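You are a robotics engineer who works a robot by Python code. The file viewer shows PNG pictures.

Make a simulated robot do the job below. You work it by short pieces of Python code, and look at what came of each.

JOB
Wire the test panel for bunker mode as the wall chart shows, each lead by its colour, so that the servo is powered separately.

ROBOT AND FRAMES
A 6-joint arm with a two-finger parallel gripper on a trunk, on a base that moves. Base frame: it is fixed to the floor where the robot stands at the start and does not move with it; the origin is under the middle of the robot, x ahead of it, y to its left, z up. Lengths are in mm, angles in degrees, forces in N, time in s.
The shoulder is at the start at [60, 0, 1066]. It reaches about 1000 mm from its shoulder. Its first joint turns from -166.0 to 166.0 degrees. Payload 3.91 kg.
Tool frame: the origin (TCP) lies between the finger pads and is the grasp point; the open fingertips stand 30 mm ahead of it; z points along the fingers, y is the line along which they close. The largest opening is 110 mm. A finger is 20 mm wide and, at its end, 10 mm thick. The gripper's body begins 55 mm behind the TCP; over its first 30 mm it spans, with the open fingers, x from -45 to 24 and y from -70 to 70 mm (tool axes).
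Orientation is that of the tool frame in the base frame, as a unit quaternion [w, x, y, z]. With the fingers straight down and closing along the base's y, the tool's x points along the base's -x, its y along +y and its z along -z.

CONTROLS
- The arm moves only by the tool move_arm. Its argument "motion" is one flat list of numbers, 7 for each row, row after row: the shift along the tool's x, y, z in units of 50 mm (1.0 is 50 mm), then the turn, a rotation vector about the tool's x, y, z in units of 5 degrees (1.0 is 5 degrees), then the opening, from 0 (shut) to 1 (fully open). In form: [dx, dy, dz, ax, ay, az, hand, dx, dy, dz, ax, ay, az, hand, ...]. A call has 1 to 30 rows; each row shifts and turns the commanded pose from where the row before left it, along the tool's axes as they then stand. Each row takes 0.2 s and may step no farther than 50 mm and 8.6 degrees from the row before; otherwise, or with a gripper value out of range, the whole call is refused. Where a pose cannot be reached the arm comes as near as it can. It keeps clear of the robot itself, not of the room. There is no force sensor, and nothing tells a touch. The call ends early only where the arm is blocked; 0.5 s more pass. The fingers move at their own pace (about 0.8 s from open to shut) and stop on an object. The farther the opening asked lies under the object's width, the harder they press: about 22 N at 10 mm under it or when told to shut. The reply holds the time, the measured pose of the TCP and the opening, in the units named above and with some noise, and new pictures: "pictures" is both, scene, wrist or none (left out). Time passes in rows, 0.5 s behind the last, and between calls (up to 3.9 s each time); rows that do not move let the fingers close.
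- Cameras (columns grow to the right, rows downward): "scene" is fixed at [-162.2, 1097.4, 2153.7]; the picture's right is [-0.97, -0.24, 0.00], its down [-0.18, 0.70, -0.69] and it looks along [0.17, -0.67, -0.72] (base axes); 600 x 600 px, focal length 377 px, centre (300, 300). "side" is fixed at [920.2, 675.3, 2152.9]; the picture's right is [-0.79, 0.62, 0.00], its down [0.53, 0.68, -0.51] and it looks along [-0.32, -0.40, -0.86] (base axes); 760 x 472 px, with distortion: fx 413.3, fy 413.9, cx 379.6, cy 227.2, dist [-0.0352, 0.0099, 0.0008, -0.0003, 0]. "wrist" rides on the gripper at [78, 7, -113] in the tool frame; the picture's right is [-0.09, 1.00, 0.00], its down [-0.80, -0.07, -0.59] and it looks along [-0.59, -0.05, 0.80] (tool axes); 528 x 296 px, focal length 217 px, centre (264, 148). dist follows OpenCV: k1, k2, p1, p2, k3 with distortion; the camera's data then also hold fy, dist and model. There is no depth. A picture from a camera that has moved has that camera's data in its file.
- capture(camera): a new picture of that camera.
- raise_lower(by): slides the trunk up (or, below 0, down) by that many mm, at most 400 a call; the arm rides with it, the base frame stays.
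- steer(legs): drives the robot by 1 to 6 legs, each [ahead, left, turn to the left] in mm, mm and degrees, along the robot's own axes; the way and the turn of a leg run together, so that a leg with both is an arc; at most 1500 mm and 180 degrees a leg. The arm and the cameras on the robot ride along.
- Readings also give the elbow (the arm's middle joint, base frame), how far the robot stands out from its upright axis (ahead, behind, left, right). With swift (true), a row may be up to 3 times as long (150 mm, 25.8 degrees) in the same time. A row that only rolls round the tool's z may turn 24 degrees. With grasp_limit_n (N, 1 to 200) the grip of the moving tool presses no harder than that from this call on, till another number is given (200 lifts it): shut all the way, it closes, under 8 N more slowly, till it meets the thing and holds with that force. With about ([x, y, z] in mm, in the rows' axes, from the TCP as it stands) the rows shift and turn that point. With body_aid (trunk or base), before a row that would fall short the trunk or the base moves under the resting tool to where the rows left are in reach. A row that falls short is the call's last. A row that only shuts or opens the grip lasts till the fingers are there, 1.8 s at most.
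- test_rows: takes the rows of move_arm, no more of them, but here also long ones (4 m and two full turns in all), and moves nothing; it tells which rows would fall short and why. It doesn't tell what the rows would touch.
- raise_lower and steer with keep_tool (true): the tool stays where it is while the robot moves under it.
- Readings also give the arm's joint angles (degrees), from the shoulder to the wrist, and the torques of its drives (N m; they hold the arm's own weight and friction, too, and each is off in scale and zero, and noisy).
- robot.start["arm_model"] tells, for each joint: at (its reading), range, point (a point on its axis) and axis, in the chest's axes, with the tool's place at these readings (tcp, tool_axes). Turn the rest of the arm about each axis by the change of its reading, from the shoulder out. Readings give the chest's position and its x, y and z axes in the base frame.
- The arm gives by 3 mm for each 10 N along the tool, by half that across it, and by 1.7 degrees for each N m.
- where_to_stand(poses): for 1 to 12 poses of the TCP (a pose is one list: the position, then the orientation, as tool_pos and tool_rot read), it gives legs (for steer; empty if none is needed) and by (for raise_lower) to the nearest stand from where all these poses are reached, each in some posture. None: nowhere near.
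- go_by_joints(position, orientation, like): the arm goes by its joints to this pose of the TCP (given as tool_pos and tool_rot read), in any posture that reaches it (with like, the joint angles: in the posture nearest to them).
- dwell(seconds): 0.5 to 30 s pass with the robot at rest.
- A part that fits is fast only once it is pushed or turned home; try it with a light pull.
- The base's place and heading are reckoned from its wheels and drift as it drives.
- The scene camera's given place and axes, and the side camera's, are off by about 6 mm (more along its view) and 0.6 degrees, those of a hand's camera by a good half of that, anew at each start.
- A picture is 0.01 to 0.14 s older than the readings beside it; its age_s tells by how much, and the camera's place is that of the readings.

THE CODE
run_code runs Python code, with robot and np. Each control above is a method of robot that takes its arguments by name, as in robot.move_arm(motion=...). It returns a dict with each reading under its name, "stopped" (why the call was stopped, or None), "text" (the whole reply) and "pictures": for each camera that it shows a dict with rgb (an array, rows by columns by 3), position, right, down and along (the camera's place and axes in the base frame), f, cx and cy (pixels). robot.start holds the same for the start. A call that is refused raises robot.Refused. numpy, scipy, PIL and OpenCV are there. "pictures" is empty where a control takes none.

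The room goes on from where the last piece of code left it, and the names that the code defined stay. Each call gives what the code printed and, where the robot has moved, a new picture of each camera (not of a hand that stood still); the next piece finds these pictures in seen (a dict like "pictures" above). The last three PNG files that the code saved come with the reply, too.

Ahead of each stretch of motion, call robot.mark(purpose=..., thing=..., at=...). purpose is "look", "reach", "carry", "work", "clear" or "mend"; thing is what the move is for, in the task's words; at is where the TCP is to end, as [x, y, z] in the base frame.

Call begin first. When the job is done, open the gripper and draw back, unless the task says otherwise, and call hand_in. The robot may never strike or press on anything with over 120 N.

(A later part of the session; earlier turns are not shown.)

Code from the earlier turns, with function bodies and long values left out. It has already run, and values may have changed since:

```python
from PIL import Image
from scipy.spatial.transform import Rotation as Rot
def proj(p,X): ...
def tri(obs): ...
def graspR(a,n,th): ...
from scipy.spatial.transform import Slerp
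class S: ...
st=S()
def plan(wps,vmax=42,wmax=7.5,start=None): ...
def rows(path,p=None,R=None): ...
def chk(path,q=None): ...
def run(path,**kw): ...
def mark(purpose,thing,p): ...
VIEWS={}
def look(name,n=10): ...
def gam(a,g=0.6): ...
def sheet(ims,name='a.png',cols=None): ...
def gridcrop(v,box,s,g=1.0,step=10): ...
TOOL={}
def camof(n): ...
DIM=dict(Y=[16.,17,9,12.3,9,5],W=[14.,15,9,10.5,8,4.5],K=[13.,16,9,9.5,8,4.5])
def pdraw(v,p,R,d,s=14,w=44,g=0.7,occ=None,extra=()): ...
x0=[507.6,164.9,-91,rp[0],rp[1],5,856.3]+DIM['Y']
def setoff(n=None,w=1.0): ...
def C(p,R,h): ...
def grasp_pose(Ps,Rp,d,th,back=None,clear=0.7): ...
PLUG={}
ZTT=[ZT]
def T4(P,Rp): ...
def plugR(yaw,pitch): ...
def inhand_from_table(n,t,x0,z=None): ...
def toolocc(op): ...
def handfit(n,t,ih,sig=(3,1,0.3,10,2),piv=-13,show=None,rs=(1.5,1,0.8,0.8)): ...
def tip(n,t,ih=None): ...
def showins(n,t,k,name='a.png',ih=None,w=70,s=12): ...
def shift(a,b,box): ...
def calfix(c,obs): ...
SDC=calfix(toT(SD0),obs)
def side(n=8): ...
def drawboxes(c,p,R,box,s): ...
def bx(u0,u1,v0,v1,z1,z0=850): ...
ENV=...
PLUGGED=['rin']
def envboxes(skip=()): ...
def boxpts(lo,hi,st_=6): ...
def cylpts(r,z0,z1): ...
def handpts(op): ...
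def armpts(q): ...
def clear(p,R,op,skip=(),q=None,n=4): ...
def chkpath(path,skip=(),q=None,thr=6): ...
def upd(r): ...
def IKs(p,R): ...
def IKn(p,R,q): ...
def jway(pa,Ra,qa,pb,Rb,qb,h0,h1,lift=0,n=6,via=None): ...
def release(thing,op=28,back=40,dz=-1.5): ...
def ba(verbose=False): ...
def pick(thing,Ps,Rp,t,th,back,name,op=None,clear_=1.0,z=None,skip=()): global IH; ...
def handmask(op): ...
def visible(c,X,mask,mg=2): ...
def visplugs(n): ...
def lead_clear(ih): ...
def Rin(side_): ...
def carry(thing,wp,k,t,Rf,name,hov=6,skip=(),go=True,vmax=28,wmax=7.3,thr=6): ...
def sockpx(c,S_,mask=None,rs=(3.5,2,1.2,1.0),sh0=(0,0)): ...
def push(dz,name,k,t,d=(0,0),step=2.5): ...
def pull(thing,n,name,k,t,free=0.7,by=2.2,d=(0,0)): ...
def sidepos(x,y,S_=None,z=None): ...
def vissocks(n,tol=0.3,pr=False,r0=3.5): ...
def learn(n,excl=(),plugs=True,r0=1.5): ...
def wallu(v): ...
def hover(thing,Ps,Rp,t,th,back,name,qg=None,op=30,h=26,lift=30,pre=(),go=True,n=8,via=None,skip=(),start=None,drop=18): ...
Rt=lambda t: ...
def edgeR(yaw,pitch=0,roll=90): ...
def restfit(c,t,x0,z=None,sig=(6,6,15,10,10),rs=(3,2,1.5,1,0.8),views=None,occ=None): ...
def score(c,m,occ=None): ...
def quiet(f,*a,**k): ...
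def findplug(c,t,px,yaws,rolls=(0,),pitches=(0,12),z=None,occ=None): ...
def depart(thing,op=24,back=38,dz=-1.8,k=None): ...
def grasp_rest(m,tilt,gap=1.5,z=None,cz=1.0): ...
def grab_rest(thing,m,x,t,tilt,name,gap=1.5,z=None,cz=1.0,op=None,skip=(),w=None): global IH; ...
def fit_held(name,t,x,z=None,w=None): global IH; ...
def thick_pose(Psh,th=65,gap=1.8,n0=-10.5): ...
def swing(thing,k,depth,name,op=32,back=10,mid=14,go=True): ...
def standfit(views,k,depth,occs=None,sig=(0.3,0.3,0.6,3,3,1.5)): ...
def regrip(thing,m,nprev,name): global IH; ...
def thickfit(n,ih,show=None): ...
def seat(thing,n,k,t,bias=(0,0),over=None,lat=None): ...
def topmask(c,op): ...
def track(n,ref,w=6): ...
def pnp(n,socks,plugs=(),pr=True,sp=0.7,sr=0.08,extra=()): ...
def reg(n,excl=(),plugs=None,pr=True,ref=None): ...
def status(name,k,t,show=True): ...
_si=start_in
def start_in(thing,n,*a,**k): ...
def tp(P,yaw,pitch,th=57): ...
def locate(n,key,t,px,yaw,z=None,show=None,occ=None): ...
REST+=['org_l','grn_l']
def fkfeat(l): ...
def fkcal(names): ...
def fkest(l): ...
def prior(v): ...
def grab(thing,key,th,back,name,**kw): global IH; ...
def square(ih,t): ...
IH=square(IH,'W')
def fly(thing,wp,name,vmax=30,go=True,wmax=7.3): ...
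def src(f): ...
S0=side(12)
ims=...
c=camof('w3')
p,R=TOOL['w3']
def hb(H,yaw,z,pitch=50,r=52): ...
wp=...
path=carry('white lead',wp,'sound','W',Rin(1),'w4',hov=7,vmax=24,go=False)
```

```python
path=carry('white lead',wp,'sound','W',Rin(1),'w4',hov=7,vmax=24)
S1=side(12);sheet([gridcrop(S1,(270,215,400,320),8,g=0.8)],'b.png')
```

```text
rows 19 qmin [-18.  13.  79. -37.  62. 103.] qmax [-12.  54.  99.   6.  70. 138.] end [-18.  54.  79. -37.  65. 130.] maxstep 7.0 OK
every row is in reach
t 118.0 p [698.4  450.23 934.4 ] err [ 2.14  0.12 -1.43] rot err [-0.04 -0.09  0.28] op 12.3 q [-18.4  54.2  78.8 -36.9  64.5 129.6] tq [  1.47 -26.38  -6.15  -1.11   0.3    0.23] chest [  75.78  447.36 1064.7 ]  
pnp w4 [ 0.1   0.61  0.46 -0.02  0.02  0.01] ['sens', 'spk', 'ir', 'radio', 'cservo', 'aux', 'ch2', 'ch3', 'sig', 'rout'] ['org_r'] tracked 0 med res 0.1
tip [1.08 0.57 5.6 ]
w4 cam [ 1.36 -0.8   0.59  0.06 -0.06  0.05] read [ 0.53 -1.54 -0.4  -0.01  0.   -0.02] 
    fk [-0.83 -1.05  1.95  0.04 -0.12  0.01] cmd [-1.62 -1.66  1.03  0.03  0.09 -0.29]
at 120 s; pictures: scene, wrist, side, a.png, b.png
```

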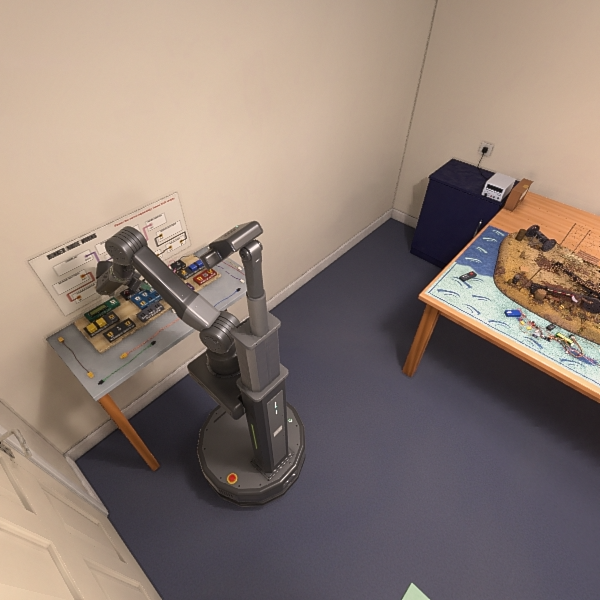

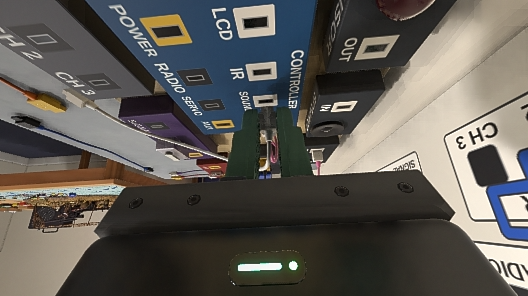

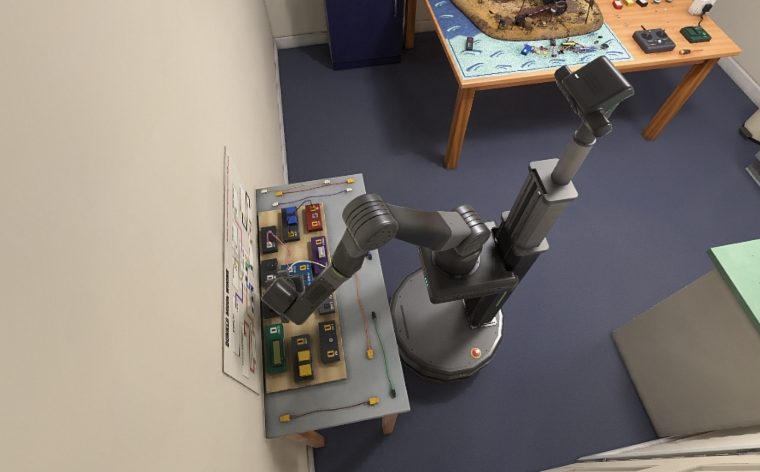

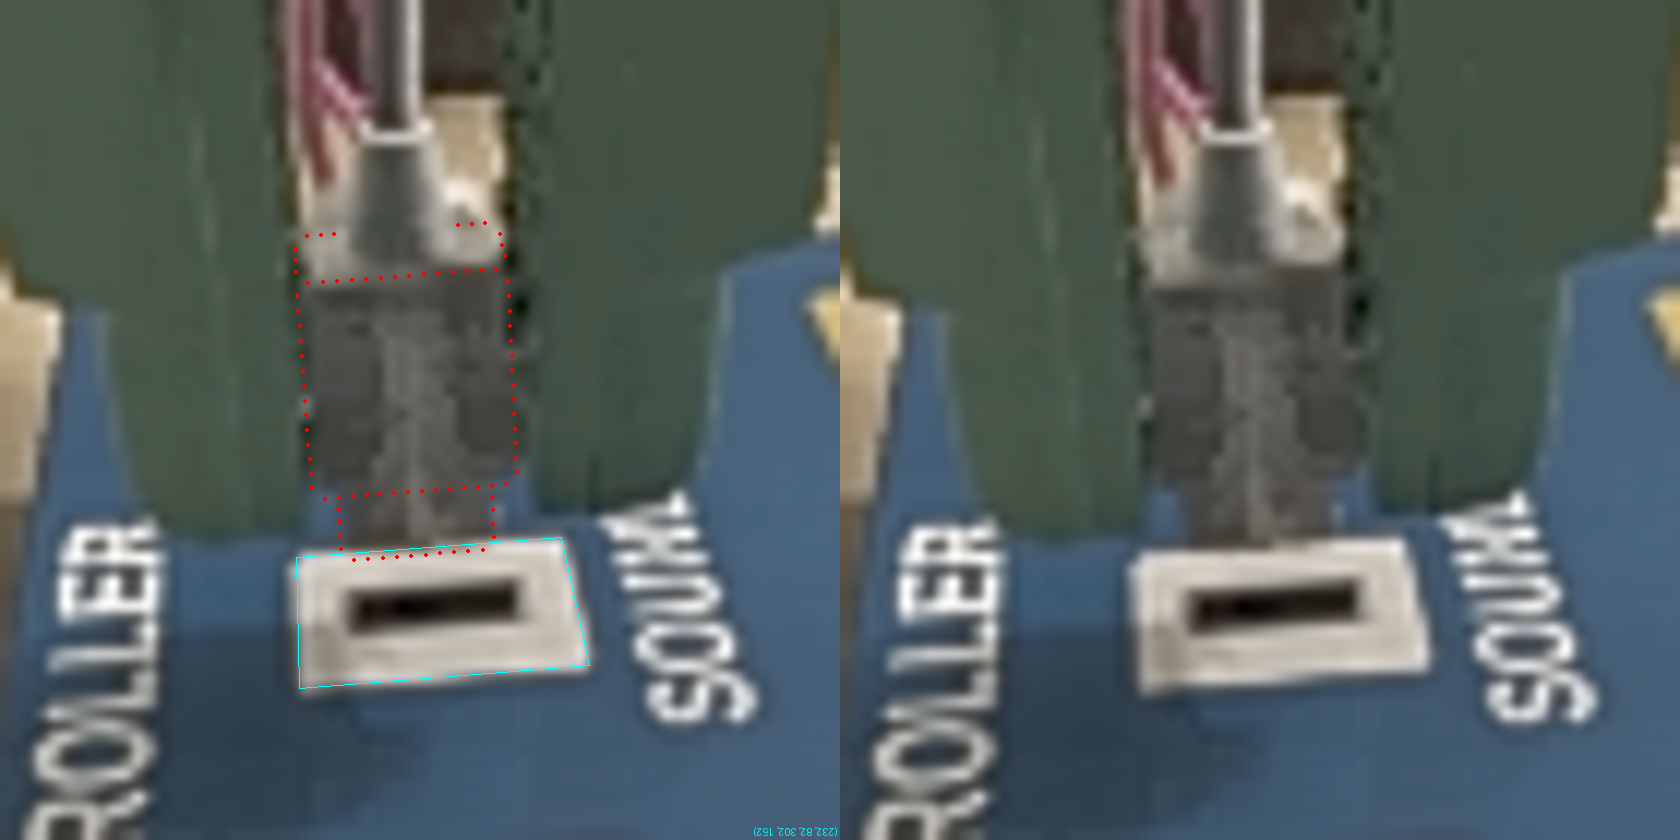

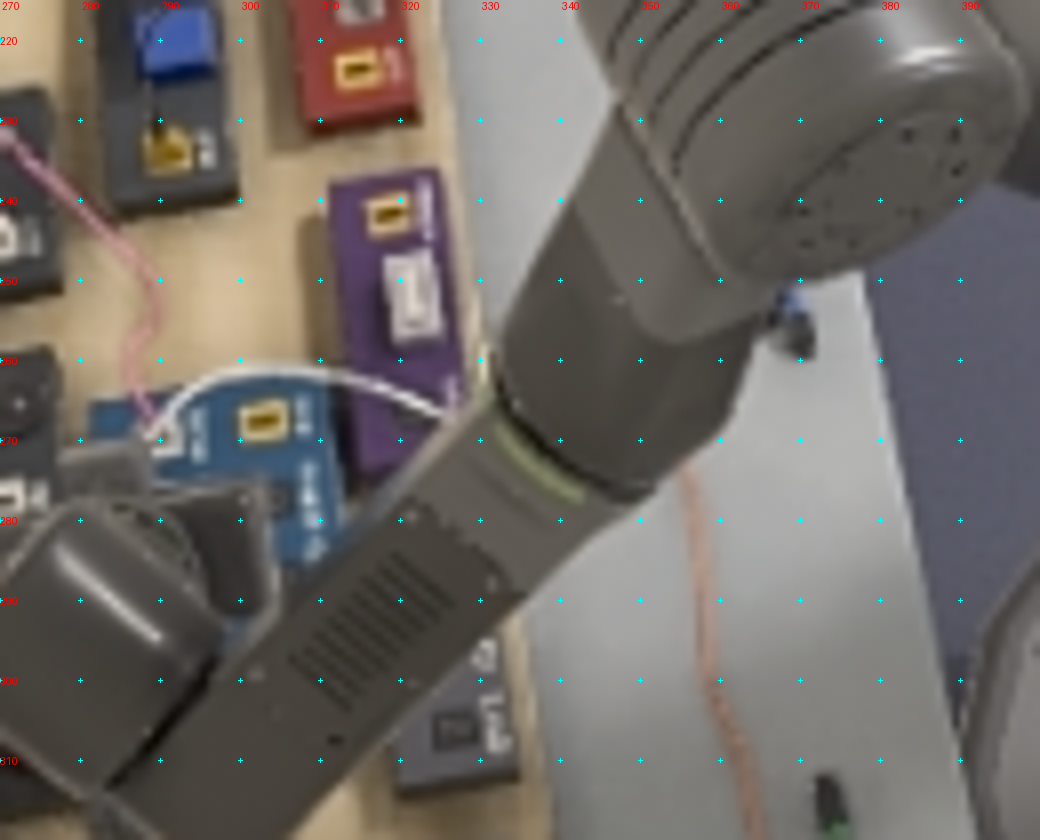

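```python
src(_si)
def seat(thing,n,k,t,bias=(0,0),over=None,lat=None,need=0.9):
    """start the tongue, then press home if it has entered"""
    L=DIM[t][4];p,R=TOOL[n];free=(p-st.p)[2];h0=(p-st.p)[:2];st.free=free
    e=start_in(thing,n,k,t,n+'a',bias,depth=3.8)
    if e[2]>-need:print('NOT IN');return False
    p,R=TOOL[n+'a'];lag=(p-st.p)[2]-free;over=over or (6.5 if t=='Y' else 6.0)
    zt=st.R[:2,2]/np.linalg.norm(st.R[:2,2]);d=0.5*zt if lat is None else lat
    e=push(L+e[2]+over-lag,n+'b',k,t,d=d);print('plug in hand',shift(n+'a',n+'b',(261,124,276,142)))
    if e[2]>-L+0.35:print('NOT HOME');return False
    e=pull(thing,n+'b',n+'c',k,t,free=free,by=2.0,d=-np.array(d))
    if e[2]<-L+0.45:PLUGGED.append(k);print('HOME');st.ref=None;return True
    print('LOOSE?');return False
seat('white lead','w4','sound','W')
```

```text
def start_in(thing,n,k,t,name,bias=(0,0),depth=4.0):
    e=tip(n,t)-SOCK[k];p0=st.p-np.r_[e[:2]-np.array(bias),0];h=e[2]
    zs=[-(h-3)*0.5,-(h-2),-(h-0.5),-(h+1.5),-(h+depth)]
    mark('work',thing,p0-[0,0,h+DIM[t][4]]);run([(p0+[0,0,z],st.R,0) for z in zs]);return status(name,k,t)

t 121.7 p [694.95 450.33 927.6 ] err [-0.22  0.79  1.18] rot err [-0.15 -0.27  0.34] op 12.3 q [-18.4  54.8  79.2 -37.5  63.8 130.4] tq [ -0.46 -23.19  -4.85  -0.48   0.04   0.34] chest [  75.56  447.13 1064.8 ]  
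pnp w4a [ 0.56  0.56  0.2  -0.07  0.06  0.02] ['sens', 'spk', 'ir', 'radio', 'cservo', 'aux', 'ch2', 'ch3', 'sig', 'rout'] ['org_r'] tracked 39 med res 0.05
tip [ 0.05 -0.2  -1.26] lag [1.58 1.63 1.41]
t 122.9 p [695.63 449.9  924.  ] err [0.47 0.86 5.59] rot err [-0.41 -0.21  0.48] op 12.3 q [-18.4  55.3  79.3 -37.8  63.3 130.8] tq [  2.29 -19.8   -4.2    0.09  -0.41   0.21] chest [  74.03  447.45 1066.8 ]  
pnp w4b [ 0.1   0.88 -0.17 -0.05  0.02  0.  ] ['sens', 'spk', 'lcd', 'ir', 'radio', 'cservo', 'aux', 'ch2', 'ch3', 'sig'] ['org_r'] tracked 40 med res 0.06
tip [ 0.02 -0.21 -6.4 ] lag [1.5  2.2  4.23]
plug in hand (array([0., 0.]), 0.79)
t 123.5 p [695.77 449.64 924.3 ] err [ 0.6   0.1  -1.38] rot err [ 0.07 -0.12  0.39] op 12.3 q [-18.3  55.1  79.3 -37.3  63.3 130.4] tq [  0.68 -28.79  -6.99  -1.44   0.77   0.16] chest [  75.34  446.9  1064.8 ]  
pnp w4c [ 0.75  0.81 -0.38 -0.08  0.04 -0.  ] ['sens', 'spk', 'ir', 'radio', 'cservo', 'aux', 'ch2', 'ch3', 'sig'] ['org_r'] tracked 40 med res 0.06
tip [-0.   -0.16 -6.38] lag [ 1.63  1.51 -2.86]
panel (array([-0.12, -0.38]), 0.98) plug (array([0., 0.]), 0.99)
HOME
at 124 s; pictures: scene, wrist, side, a.png
```

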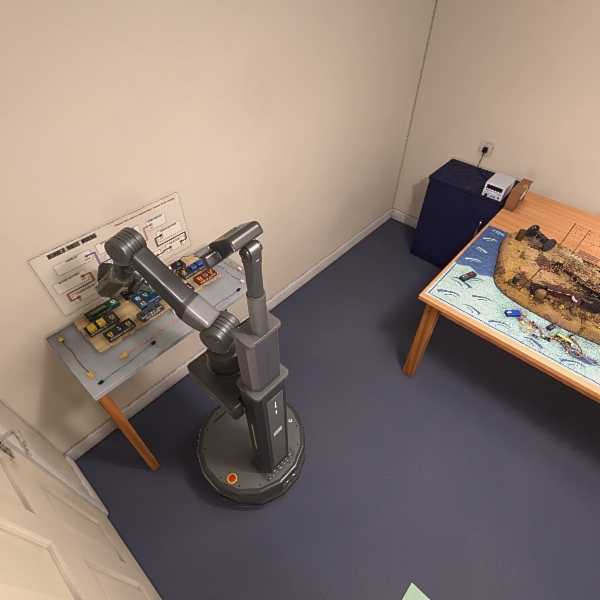

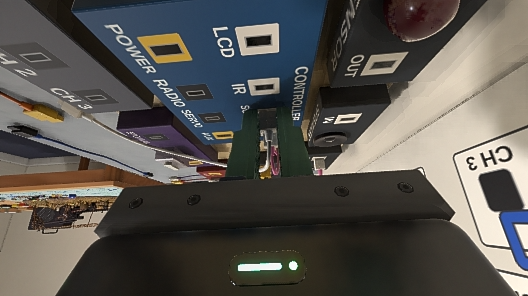

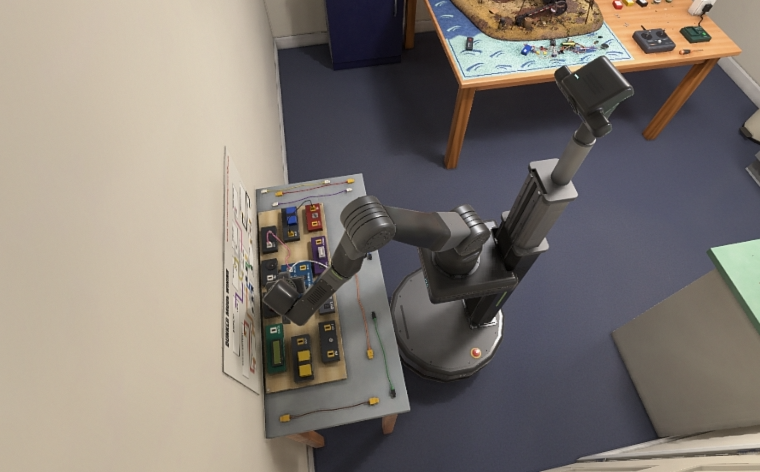

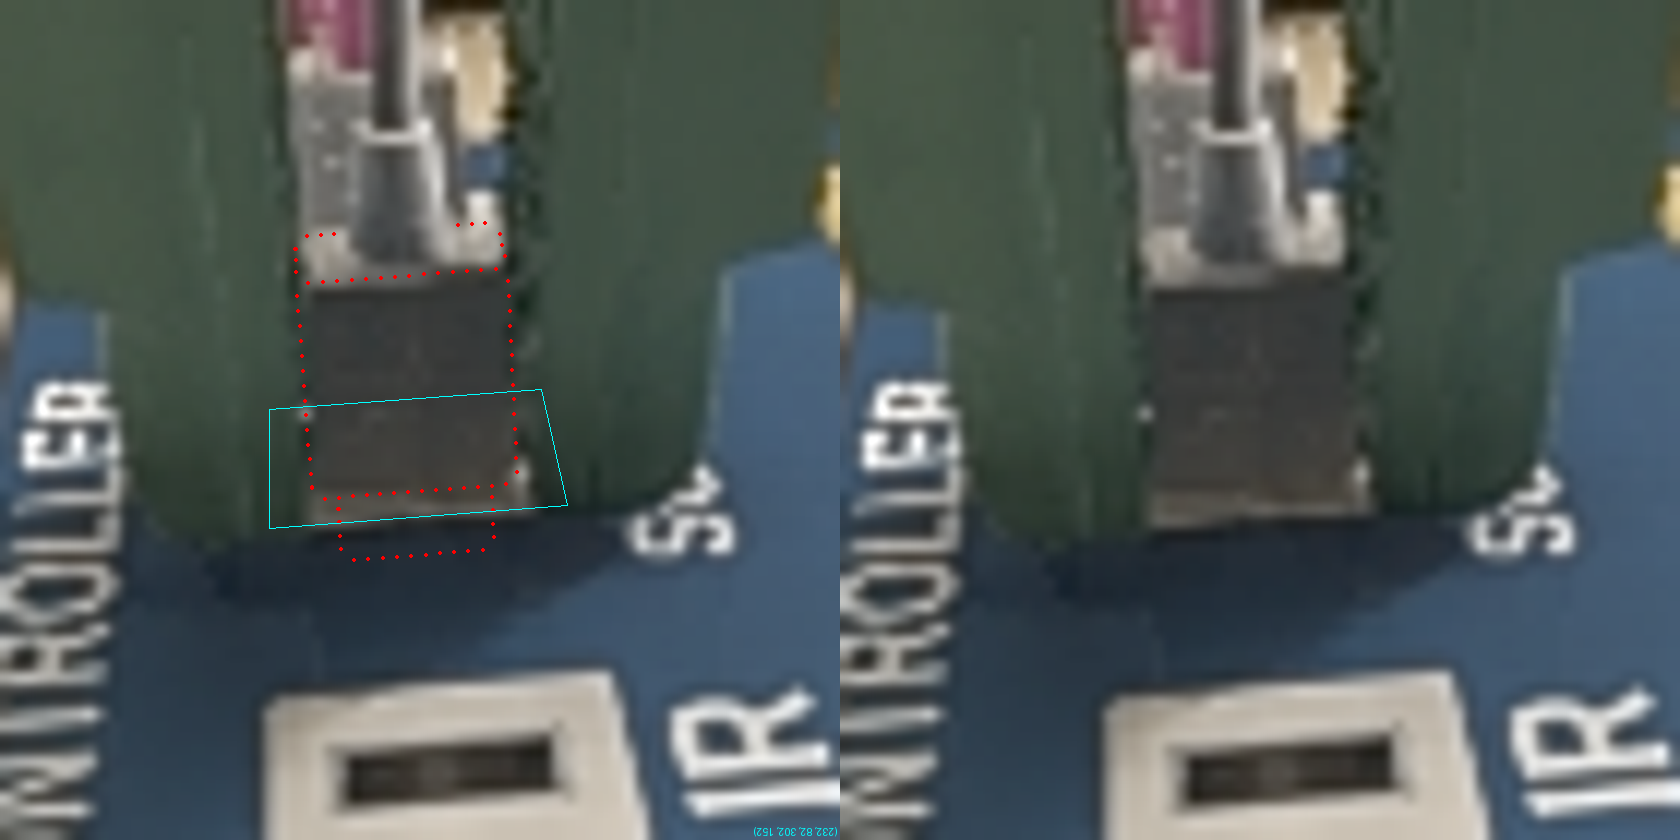

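```python
sheet([gridcrop(camof('w4'),(20,70,130,140),8,g=0.8),gridcrop(camof('w4c'),(20,70,130,140),8,g=0.8)])
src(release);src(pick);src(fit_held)
```

```text
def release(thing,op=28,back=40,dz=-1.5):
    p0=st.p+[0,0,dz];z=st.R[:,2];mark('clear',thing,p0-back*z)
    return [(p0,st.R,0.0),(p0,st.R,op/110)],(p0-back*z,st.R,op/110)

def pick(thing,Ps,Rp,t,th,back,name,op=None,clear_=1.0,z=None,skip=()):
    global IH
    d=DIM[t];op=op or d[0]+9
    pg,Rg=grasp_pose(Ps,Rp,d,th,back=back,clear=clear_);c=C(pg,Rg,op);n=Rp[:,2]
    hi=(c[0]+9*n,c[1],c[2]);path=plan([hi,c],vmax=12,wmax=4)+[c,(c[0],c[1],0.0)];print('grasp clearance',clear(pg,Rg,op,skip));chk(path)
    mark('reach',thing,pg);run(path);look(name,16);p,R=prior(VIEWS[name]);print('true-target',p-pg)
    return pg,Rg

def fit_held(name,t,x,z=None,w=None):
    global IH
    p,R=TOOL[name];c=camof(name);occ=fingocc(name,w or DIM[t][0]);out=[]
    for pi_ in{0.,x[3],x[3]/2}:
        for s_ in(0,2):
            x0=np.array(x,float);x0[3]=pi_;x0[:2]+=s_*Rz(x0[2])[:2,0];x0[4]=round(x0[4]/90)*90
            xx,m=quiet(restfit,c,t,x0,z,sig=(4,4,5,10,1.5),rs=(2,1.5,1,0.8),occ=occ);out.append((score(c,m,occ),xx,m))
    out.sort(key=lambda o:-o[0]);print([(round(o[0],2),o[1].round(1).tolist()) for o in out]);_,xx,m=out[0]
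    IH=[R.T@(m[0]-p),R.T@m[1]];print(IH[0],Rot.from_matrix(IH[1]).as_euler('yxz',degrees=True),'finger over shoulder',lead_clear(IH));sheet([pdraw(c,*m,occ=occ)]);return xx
at 124 s; pictures: a.png
```

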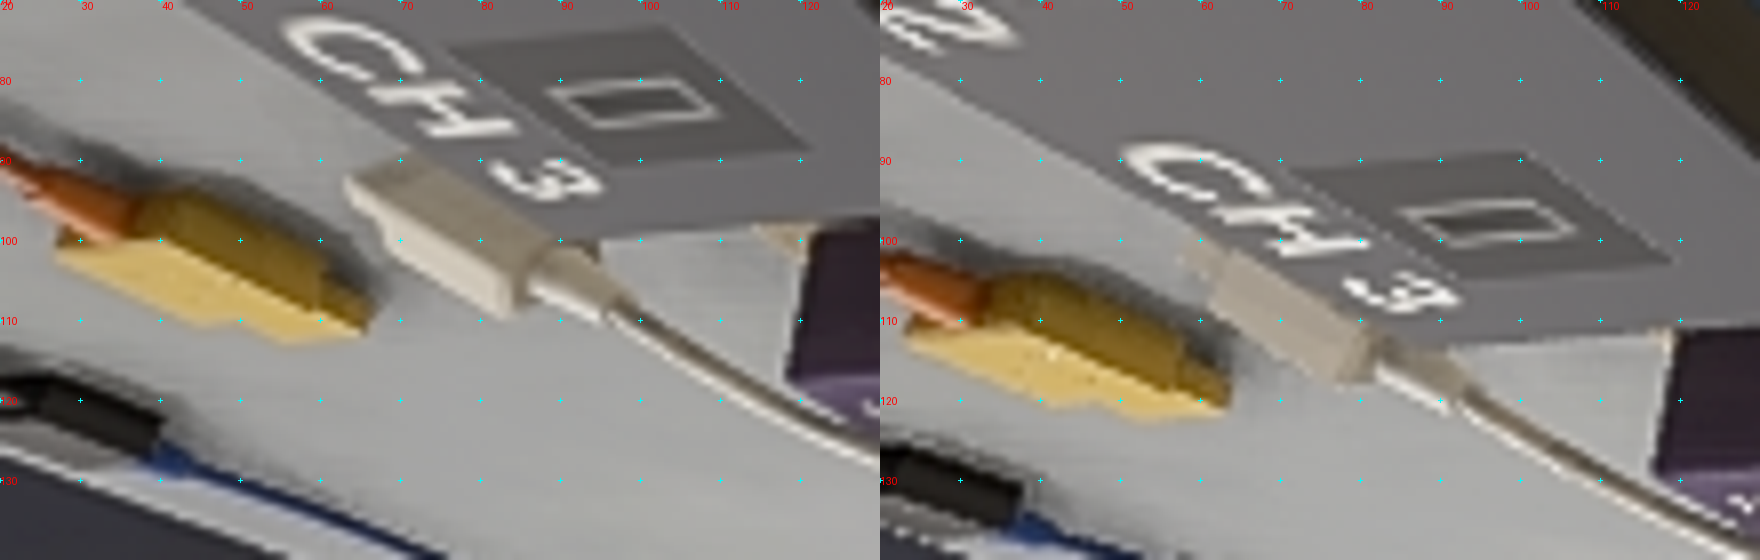

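```python
ims=[]
for n,px in(('w4',(76,99)),('w4c',(71,108))):
    c=camof(n);x,m=findplug(c,'W',px,(160,170,180,190),rolls=(60,90,120),pitches=(15,28));ims.append(pdraw(c,*m,s=12,w=60))
sheet(ims)
```

```text
0.4 [522.49 426.76 177.28  31.37  89.03]
0.37 [523.45 422.38 200.8   31.26 100.74]
0.35 [522.65 427.02 176.43  31.51  88.1 ]
0.46 [521.84 428.46 157.42  18.78  71.14]
0.39 [521.76 427.57 197.25  25.9   70.86]
0.39 [524.56 426.4  194.49  30.93 105.88]
at 124 s; pictures: a.png
```

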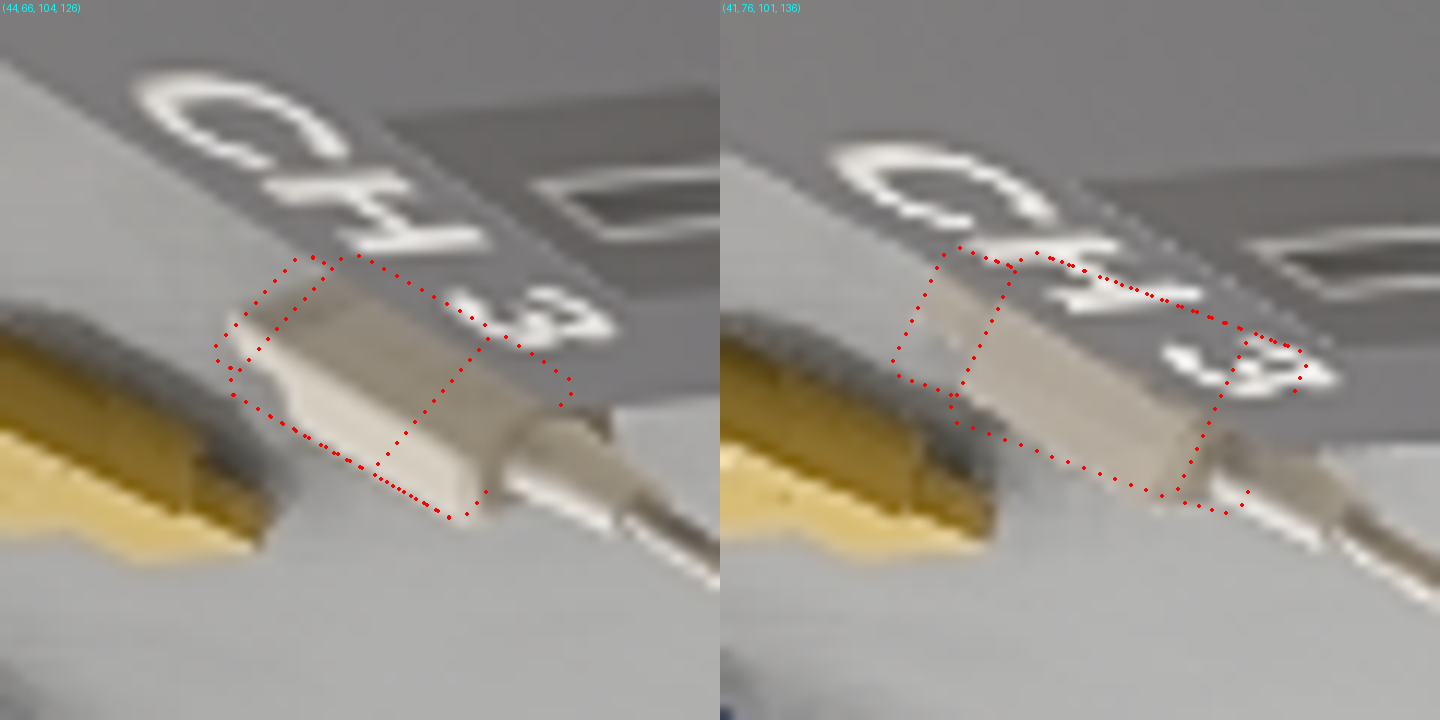

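```python
def leave(thing,k,op=24,back=38,dz=-1.8):
    """rows that open the grip and draw back along the fingers"""
    pre,ret=release(thing,op,back,dz);return pre,ret
def release_hover(thing,k,thing2,Ps,Rp,t,th,back,name,qg=None,op=26,h=26,lift=30,rop=24,rback=38,via=None,go=True,skip=(),drop=18,ret=None,n=8):
    p0=st.p+[0,0,-1.8];z=st.R[:,2];pre=[(p0,st.R,0.0),(p0,st.R,rop/110)]
    ret=ret or [(p0-rback*0.45*z,st.R,rop/110),(p0-rback*z,st.R,rop/110)]
    pg,Rg=grasp_pose(Ps,Rp,DIM[t],th,back=back);cb=C(pg+[0,0,h],Rg,op);s_=IKs(cb[0],cb[1])
    qb=min(s_,key=lambda q:np.abs(q-(st.q if qg is None else qg)).sum());print('postures',[q.round() for q in s_],'grasp clearance',clear(pg,Rg,op,q=qb))
    pa,Ra,ha=ret[-1];w=jway(pa,Ra,IKn(pa,Ra,st.q),cb[0]+[0,0,drop],cb[1],qb,ha,op/110,lift,n,via)
    path=plan(w+[cb],wmax=7.6,start=ret[-1]);full=pre+ret+path;chkpath(full,skip=list(skip)+[k])
    tr=robot.test_rows(motion=rows(full[:30]))['text'];print(tr,len(full))
    if go and tr.startswith('every'):
        mark('clear',thing,ret[-1][0]);run(pre+ret);mark('reach',thing2,cb[0]);run(path);look(name,16);reg(name)
    return full
path=release_hover('white lead','sound','white lead',np.array([516,433,867.]),plugR(170,0),'W',40,12,'w5',h=48,lift=45,go=False)
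print(envboxes().keys())
```

```text
postures [array([-3., 50., 80.,  8., 89.,  9.])] grasp clearance [(4.3, 'fing', 'table'), (8.8, 'fing', 'rx'), (13.8, 'fing', 'srv'), (13.9, 'fing', 'board')]
rows 20 qmin [-20.  46.  74. -37.  64.   9.] qmax [ -3.  55.  80.   8.  91. 130.] end [-3. 50. 80.  8. 89.  9.] maxstep 9.0 OK
  near (0, [(3.3, 'fing', 'ctl')])
  near (1, [(3.3, 'fing', 'ctl')])
every row is in reach 20
dict_keys(['table', 'board', 'disp', 'lcdp', 'sens', 'led', 'spk', 'buz', 'mode', 'tog', 'ctl', 'bb', 'bbc', 'sb', 'sbc', 'sw', 'swt', 'rx', 'srv', 'horn', 'reg', 'fins', 'Prin', 'Brin', 'Psb', 'Bsb', 'Pcmode', 'Bcmode', 'Pmode', 'Bmode', 'Psound', 'Bsound'])
at 124 s; pictures: scene, wrist, side
```

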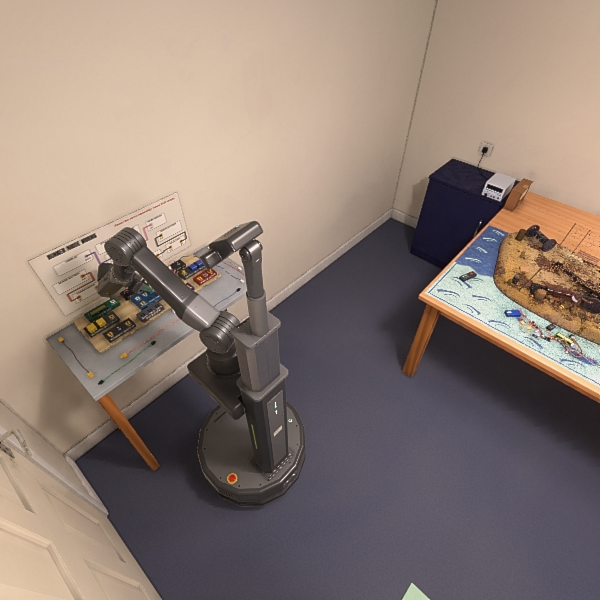

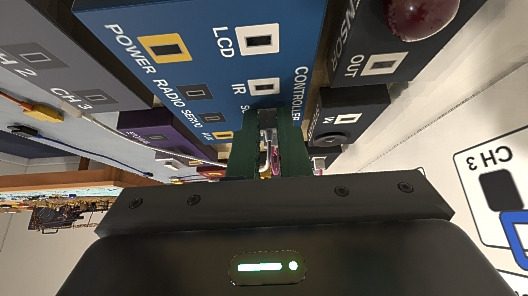

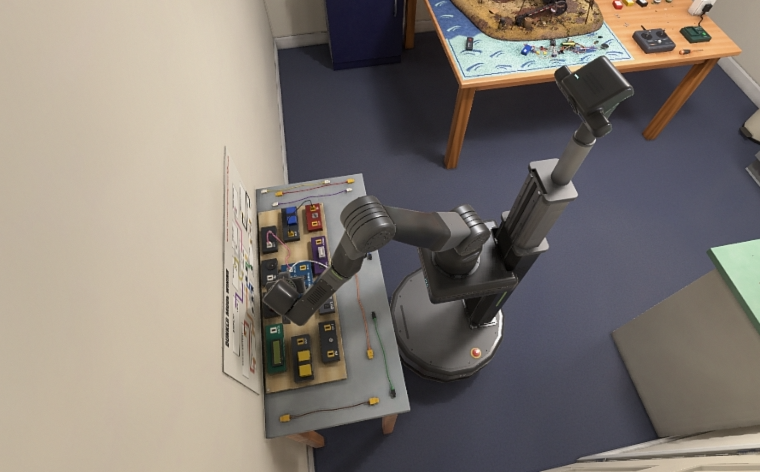

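```python
path=release_hover('white lead','sound','white lead',np.array([516,433,867.]),plugR(170,0),'W',40,12,'w5',h=48,lift=45)
c=camof('w5');px=proj(c,np.array([520,432,868.]));print(px)
x0,y0=int(px[0]),int(px[1]);sheet([gridcrop(c,(x0-45,max(0,y0-40),x0+45,y0+60),9,g=0.8)])
```

```text
postures [array([-3., 50., 80.,  8., 89.,  9.])] grasp clearance [(4.3, 'fing', 'table'), (8.8, 'fing', 'rx'), (13.8, 'fing', 'srv'), (13.9, 'fing', 'board')]
rows 20 qmin [-20.  46.  74. -37.  64.   9.] qmax [ -3.  55.  80.   8.  91. 130.] end [-3. 50. 80.  8. 89.  9.] maxstep 9.0 OK
  near (0, [(3.3, 'fing', 'ctl')])
  near (1, [(3.3, 'fing', 'ctl')])
every row is in reach 20
t 125.1 p [695.98 473.62 956.1 ] err [0.31 2.39 1.03] rot err [-0.21 -0.37  0.36] op 23.8 q [-20.6  52.6  77.7 -35.7  67.5 129.6] tq [  1.59 -24.73  -6.19  -0.99   0.4    0.15] chest [  74.36  446.83 1065.4 ]  
t 128.9 p [539.12 428.36 940.6 ] err [ 0.36  0.66 -0.42] rot err [-0.1  -0.21 -0.19] op 25.6 q [-3.5 50.3 80.7  8.3 88.3  9.6] tq [  0.76 -23.91  -6.2   -0.82   0.71   0.26] chest [  75.09  446.31 1067.2 ]  
pnp w5 [ 0.21 -0.13  0.64  0.01 -0.01  0.06] ['swout'] ['org_r', 'blu_l', 'grn_r'] tracked 0 med res 0.15
[[270.08 128.63]]
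Traceback (most recent call last):
  File "code102", line 3, in <module>
    x0,y0=int(px[0]),int(px[1]);sheet([gridcrop(c,(x0-45,max(0,y0-40),x0+45,y0+60),9,g=0.8)])
          ~~~^^^^^^^
TypeError: only length-1 arrays can be converted to Python scalars
at 129 s; pictures: scene, wrist, side
```

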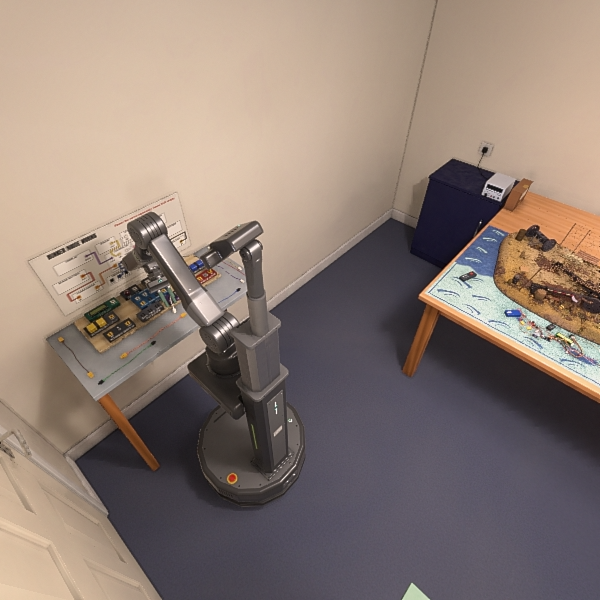

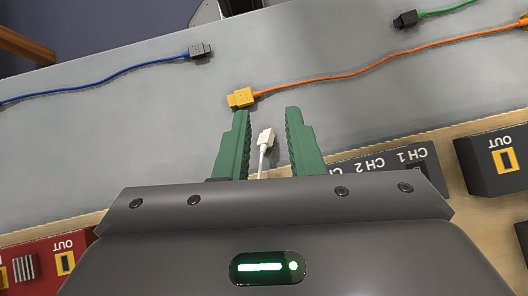

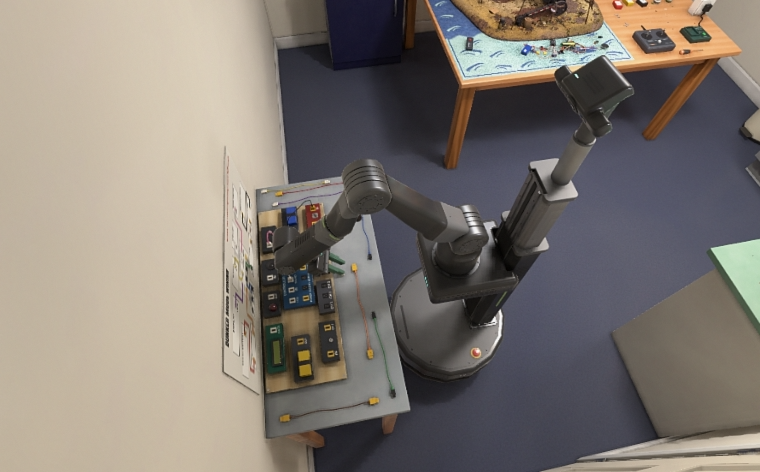

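```python
c=camof('w5');ims=[gridcrop(c,(240,112,296,168),14,g=0.9)]
x,m=findplug(c,'W',(267,139),(150,160,170),rolls=(-60,-40,-20,0,20,40,60,90),pitches=(10,25));ims.append(pdraw(c,*m,s=18,w=44,g=0.9));sheet(ims)
```

```text
0.7 [524.49 428.08 151.94  28.98 -40.17]
0.69 [524.49 428.09 151.76  28.95 -40.28]
0.69 [524.49 428.07 151.89  28.98 -40.11]
at 129 s; pictures: a.png
```

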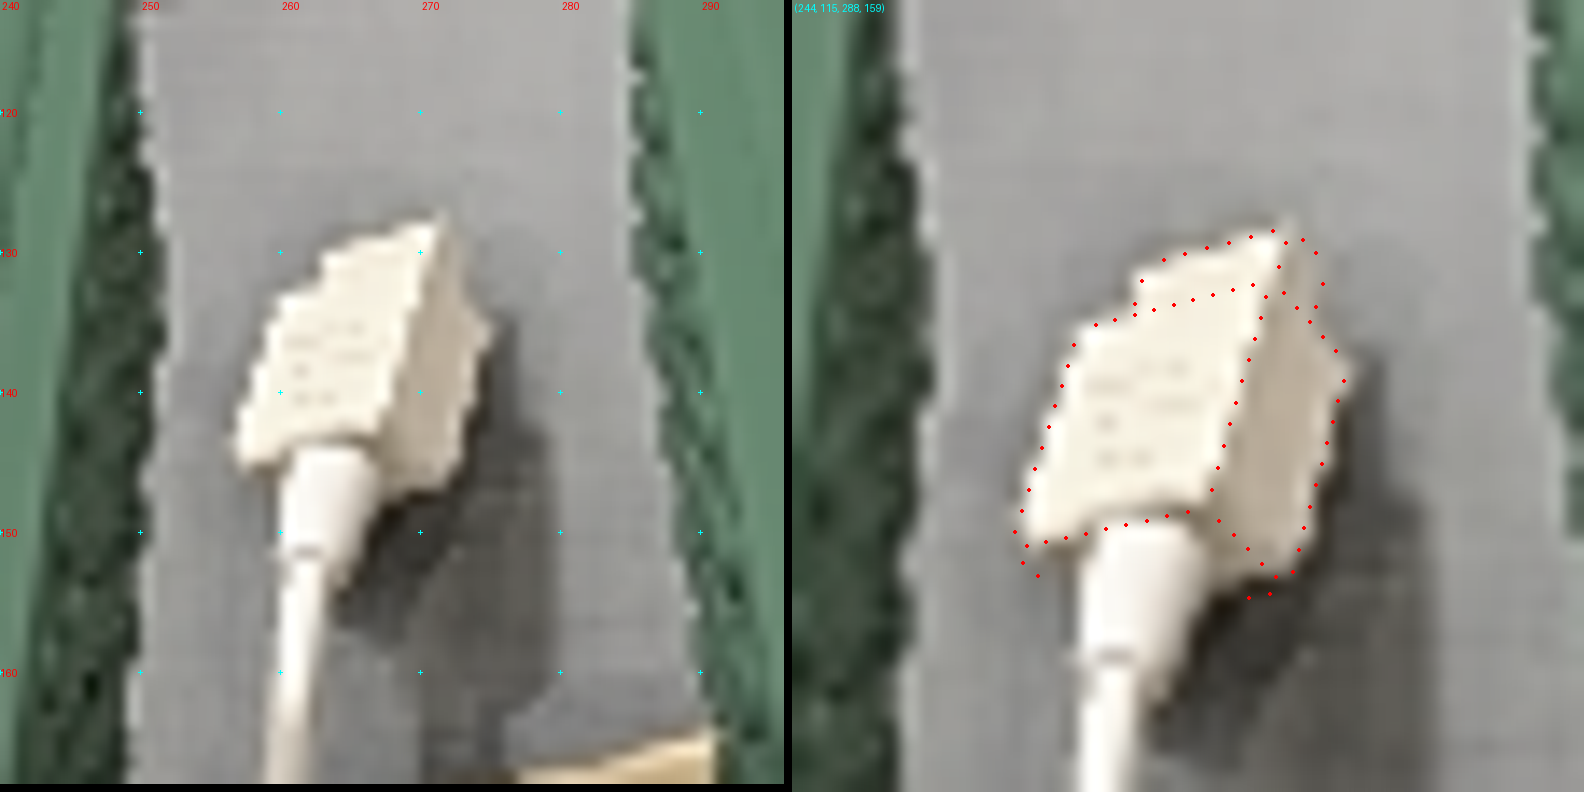

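```python
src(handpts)
xw=x.copy();mw=m
def gpose(Psh,yaw,pitch,roll,th,op,gap=1.5,cz=0.9,z=None,nmin=-10.5,up=1):
    """hand on a tipped plug; up=1: its wide axis is the hand's up (grip on the flat faces), up=2: grip on the edges"""
    z=ZTT[0] if z is None else z;Rp=edgeR(yaw,pitch,roll);a,n=Rp[:,0],Rp[:,up];R=graspR(a,n,th)
    C0=Psh-(gap+20*np.cos(np.radians(th)))*a
    low=min((C0+sx*R[:,0]+sy*(op/2+10)*R[:,1])[2] for sx in(0,20) for sy in(-1,1));n0=max(nmin,(z+cz-low)/n[2])
    return C0+n0*n-R@np.array([-10,0,30]),R,n0
for th in(52,58,64):
  for ro in(115,125,135):
    pg,Rg,n0=gpose(mw[0],xw[2],xw[3],ro,th,15);q=IKn(pg,Rg,st.q);print(th,ro,round(n0,1),'tilt',np.degrees(np.arccos(-Rg[2,2])).round(),q.round(),clear(pg,Rg,15,q=q,n=5))
```

```text
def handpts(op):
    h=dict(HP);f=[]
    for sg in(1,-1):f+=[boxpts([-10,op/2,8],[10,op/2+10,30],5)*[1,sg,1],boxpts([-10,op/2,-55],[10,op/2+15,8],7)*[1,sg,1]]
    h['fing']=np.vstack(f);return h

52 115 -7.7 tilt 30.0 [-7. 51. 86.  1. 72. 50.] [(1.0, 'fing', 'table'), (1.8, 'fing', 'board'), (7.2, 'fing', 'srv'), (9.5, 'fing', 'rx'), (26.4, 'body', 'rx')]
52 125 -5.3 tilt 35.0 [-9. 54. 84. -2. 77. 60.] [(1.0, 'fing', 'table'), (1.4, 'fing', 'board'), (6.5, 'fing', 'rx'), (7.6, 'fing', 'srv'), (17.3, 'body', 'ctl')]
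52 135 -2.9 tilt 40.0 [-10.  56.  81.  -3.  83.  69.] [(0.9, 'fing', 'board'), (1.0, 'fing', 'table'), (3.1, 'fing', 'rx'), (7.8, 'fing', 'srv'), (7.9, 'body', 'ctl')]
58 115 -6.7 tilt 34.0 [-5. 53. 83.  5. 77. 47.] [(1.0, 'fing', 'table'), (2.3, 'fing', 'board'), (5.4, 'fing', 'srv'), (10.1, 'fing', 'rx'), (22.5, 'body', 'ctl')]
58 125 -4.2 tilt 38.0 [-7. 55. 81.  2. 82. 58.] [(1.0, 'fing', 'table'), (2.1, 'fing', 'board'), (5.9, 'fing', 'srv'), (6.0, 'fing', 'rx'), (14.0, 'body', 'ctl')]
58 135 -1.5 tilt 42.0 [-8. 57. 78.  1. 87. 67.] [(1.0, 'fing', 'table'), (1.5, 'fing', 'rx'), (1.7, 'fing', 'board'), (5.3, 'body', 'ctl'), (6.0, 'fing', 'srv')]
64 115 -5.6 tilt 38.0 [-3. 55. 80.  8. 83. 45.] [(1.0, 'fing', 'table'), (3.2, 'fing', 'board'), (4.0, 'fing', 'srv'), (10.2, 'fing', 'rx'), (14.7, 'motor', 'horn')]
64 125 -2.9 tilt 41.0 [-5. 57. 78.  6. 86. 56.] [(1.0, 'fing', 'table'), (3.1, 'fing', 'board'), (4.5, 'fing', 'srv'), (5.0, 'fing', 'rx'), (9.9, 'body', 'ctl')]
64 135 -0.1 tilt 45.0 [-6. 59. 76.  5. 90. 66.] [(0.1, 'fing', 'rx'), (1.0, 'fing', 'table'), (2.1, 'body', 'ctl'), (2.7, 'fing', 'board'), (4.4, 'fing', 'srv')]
at 129 s; pictures: none, as the robot has not moved
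```

```python
setoff('w5')
pg,Rg,n0=gpose(mw[0],xw[2],xw[3],123,58,15);Rp=edgeR(xw[2],xw[3],123);dirn=Rp[:,1]*0.6-Rg[:,2]*0.5;dirn/=np.linalg.norm(dirn);print(pg,dirn,n0)
pre=C(pg+20*dirn,Rg,17)
path=plan([C(pg+36*dirn+[0,0,5],Slerp([0,1],Rot.from_matrix([st.R,Rg]))(0.7).as_matrix(),22),pre],vmax=20,wmax=7);chkpath(path)
mark('reach','white lead',pg);run(path);look('w6',16);reg('w6')
c=camof('w6');x,m=restfit(c,'W',xw,views=[c],occ=None);print(x)
sheet([pdraw(c,*mw,s=16,w=50,g=0.9),pdraw(c,*m,s=16,w=50,g=0.9)])
```

```text
offset [ 0.33  0.37 -0.03] [-0.1  -0.16 -0.14]
[547.36 428.04 896.56] [0.25 0.42 0.87] -4.681728524965609
rows 7 qmin [-7. 51. 79.  3. 83. 14.] qmax [-4. 53. 80.  8. 88. 56.] end [-7. 53. 80.  3. 83. 56.] maxstep 8.0 OK
t 131.3 p [552.42 435.52 914.  ] err [ 0.43 -0.6  -0.03] rot err [-0.28 -0.1  -0.08] op 16.8 q [-7.1 52.9 80.6  3.1 83.4 56.6] tq [  1.39 -24.7   -4.8   -0.74   0.65   0.13] chest [  75.09  446.31 1067.2 ]  
pnp w6 [ 0.49  0.62  0.4   0.03 -0.03  0.06] ['ch1', 'ch2', 'ch3'] ['org_r', 'blu_l'] tracked 0 med res 0.14
fit [524.46 428.41 154.86  34.57 -38.61] +- [0.16 0.23 1.13 0.99 0.91] n [74] rms 0.71
[524.46 428.41 154.86  34.57 -38.61]
at 131 s; pictures: scene, wrist, side, a.png
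```

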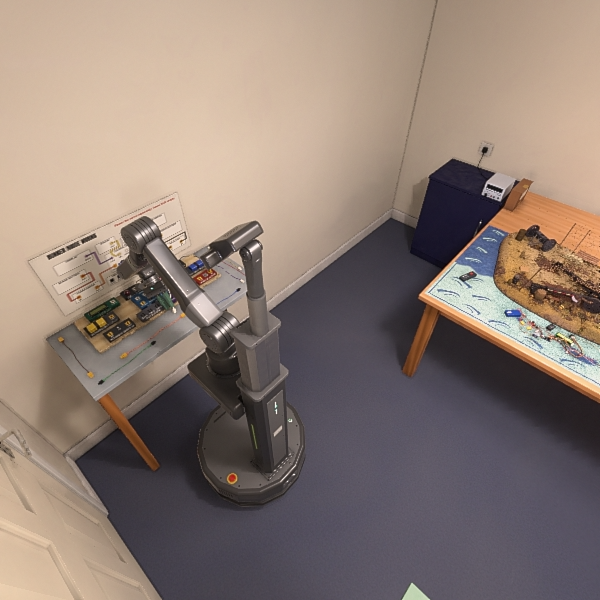

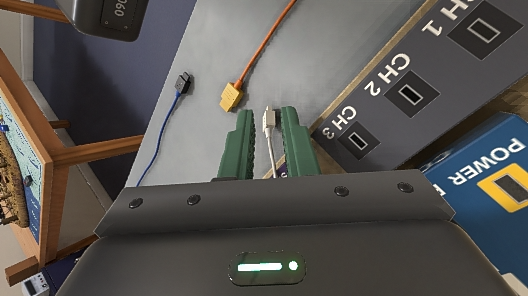

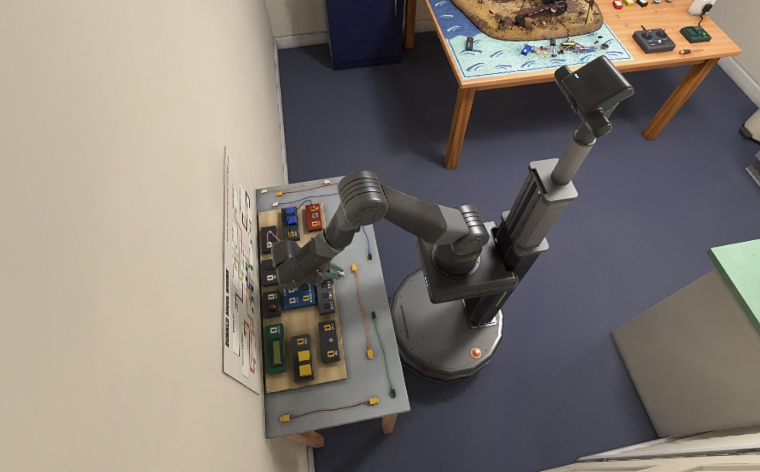

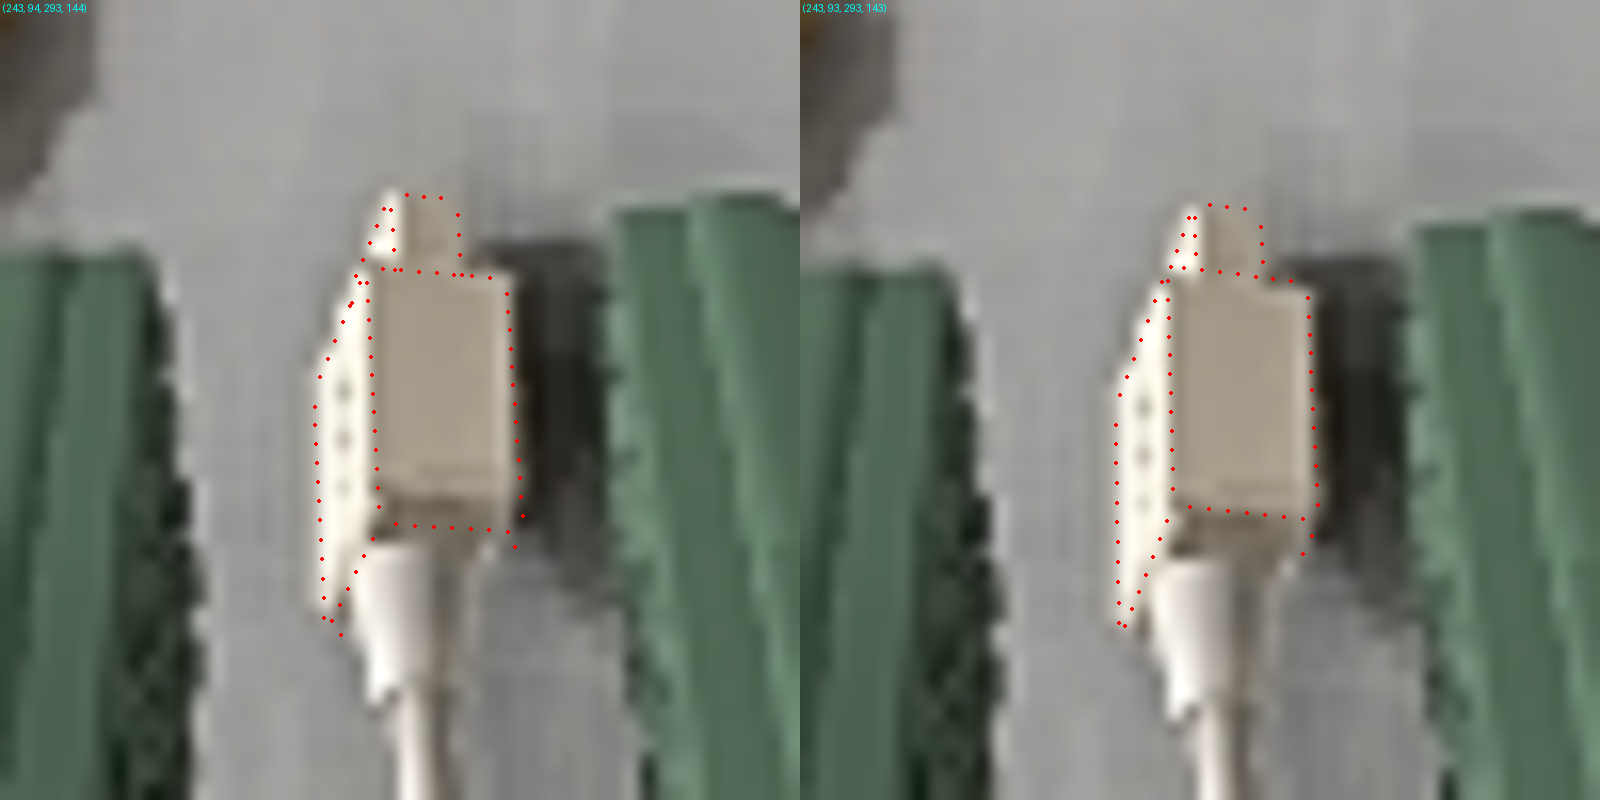

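```python
xw,mw=restfit(c,'W',(xw+x)/2,views=[camof('w5'),c]);print(xw,mw[0])
setoff('w6')
pg,Rg,n0=gpose(mw[0],xw[2],xw[3],124,58,15.5,gap=1.6);print(pg,n0,clear(pg,Rg,15.5))
cg=C(pg,Rg,15.5);path=plan([C(pg+9*dirn,Rg,15.5),cg],vmax=9,wmax=4)+[cg,(cg[0],cg[1],0.0)];chk(path)
mark('reach','white lead',pg);run(path);look('w7',16);p,R=reg('w7');print('true-target',p-pg)
Rp=edgeR(xw[2],xw[3],124);IH=[R.T@(mw[0]-p),R.T@Rp];print(IH)
c=camof('w7');sheet([pdraw(c,mw[0],Rp,DIM['W'],s=16,w=50,g=0.8),gridcrop(c,(243,94,293,144),16,g=0.8)])
```

```text
fit [524.41 428.22 151.32  29.31 -40.78] +- [0.08 0.1  0.63 0.65 0.6 ] n [68, 73] rms 0.74
[524.41 428.22 151.32  29.31 -40.78] [524.41 428.22 866.52]
offset [0.63 0.46 0.32] [-0.29 -0.05 -0.07]
[547.41 428.3  896.71] -4.520651818271891 [(1.0, 'fing', 'table'), (1.9, 'fing', 'board'), (5.9, 'fing', 'srv'), (6.3, 'fing', 'rx')]
rows 5 qmin [-7. 54. 81.  3. 81. 57.] qmax [-6. 55. 81.  3. 82. 57.] end [-6. 55. 81.  3. 81. 57.] maxstep 1.0 OK
t 132.9 p [548.43 428.09 895.5 ] err [ 1.65  0.25 -0.89] rot err [-0.14 -0.27  0.19] op 7.3 q [-6.3 54.3 81.6  2.7 80.7 56.9] tq [  1.34 -24.07  -5.03  -0.78   0.61   0.18] chest [  75.17  446.36 1067.2 ]  
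pnp w7 [-0.02  0.27  0.09 -0.    0.    0.06] ['ch2', 'ch3'] ['org_r', 'blu_l'] tracked 0 med res 0.15
true-target [ 0.75  0.09 -0.29]
[array([ 0.82, -0.78, 38.16]), array([[ 0.53,  0.85, -0.01],
       [ 0.  ,  0.01,  1.  ],
       [ 0.85, -0.53,  0.  ]])]
at 133 s; pictures: scene, wrist, side, a.png
```

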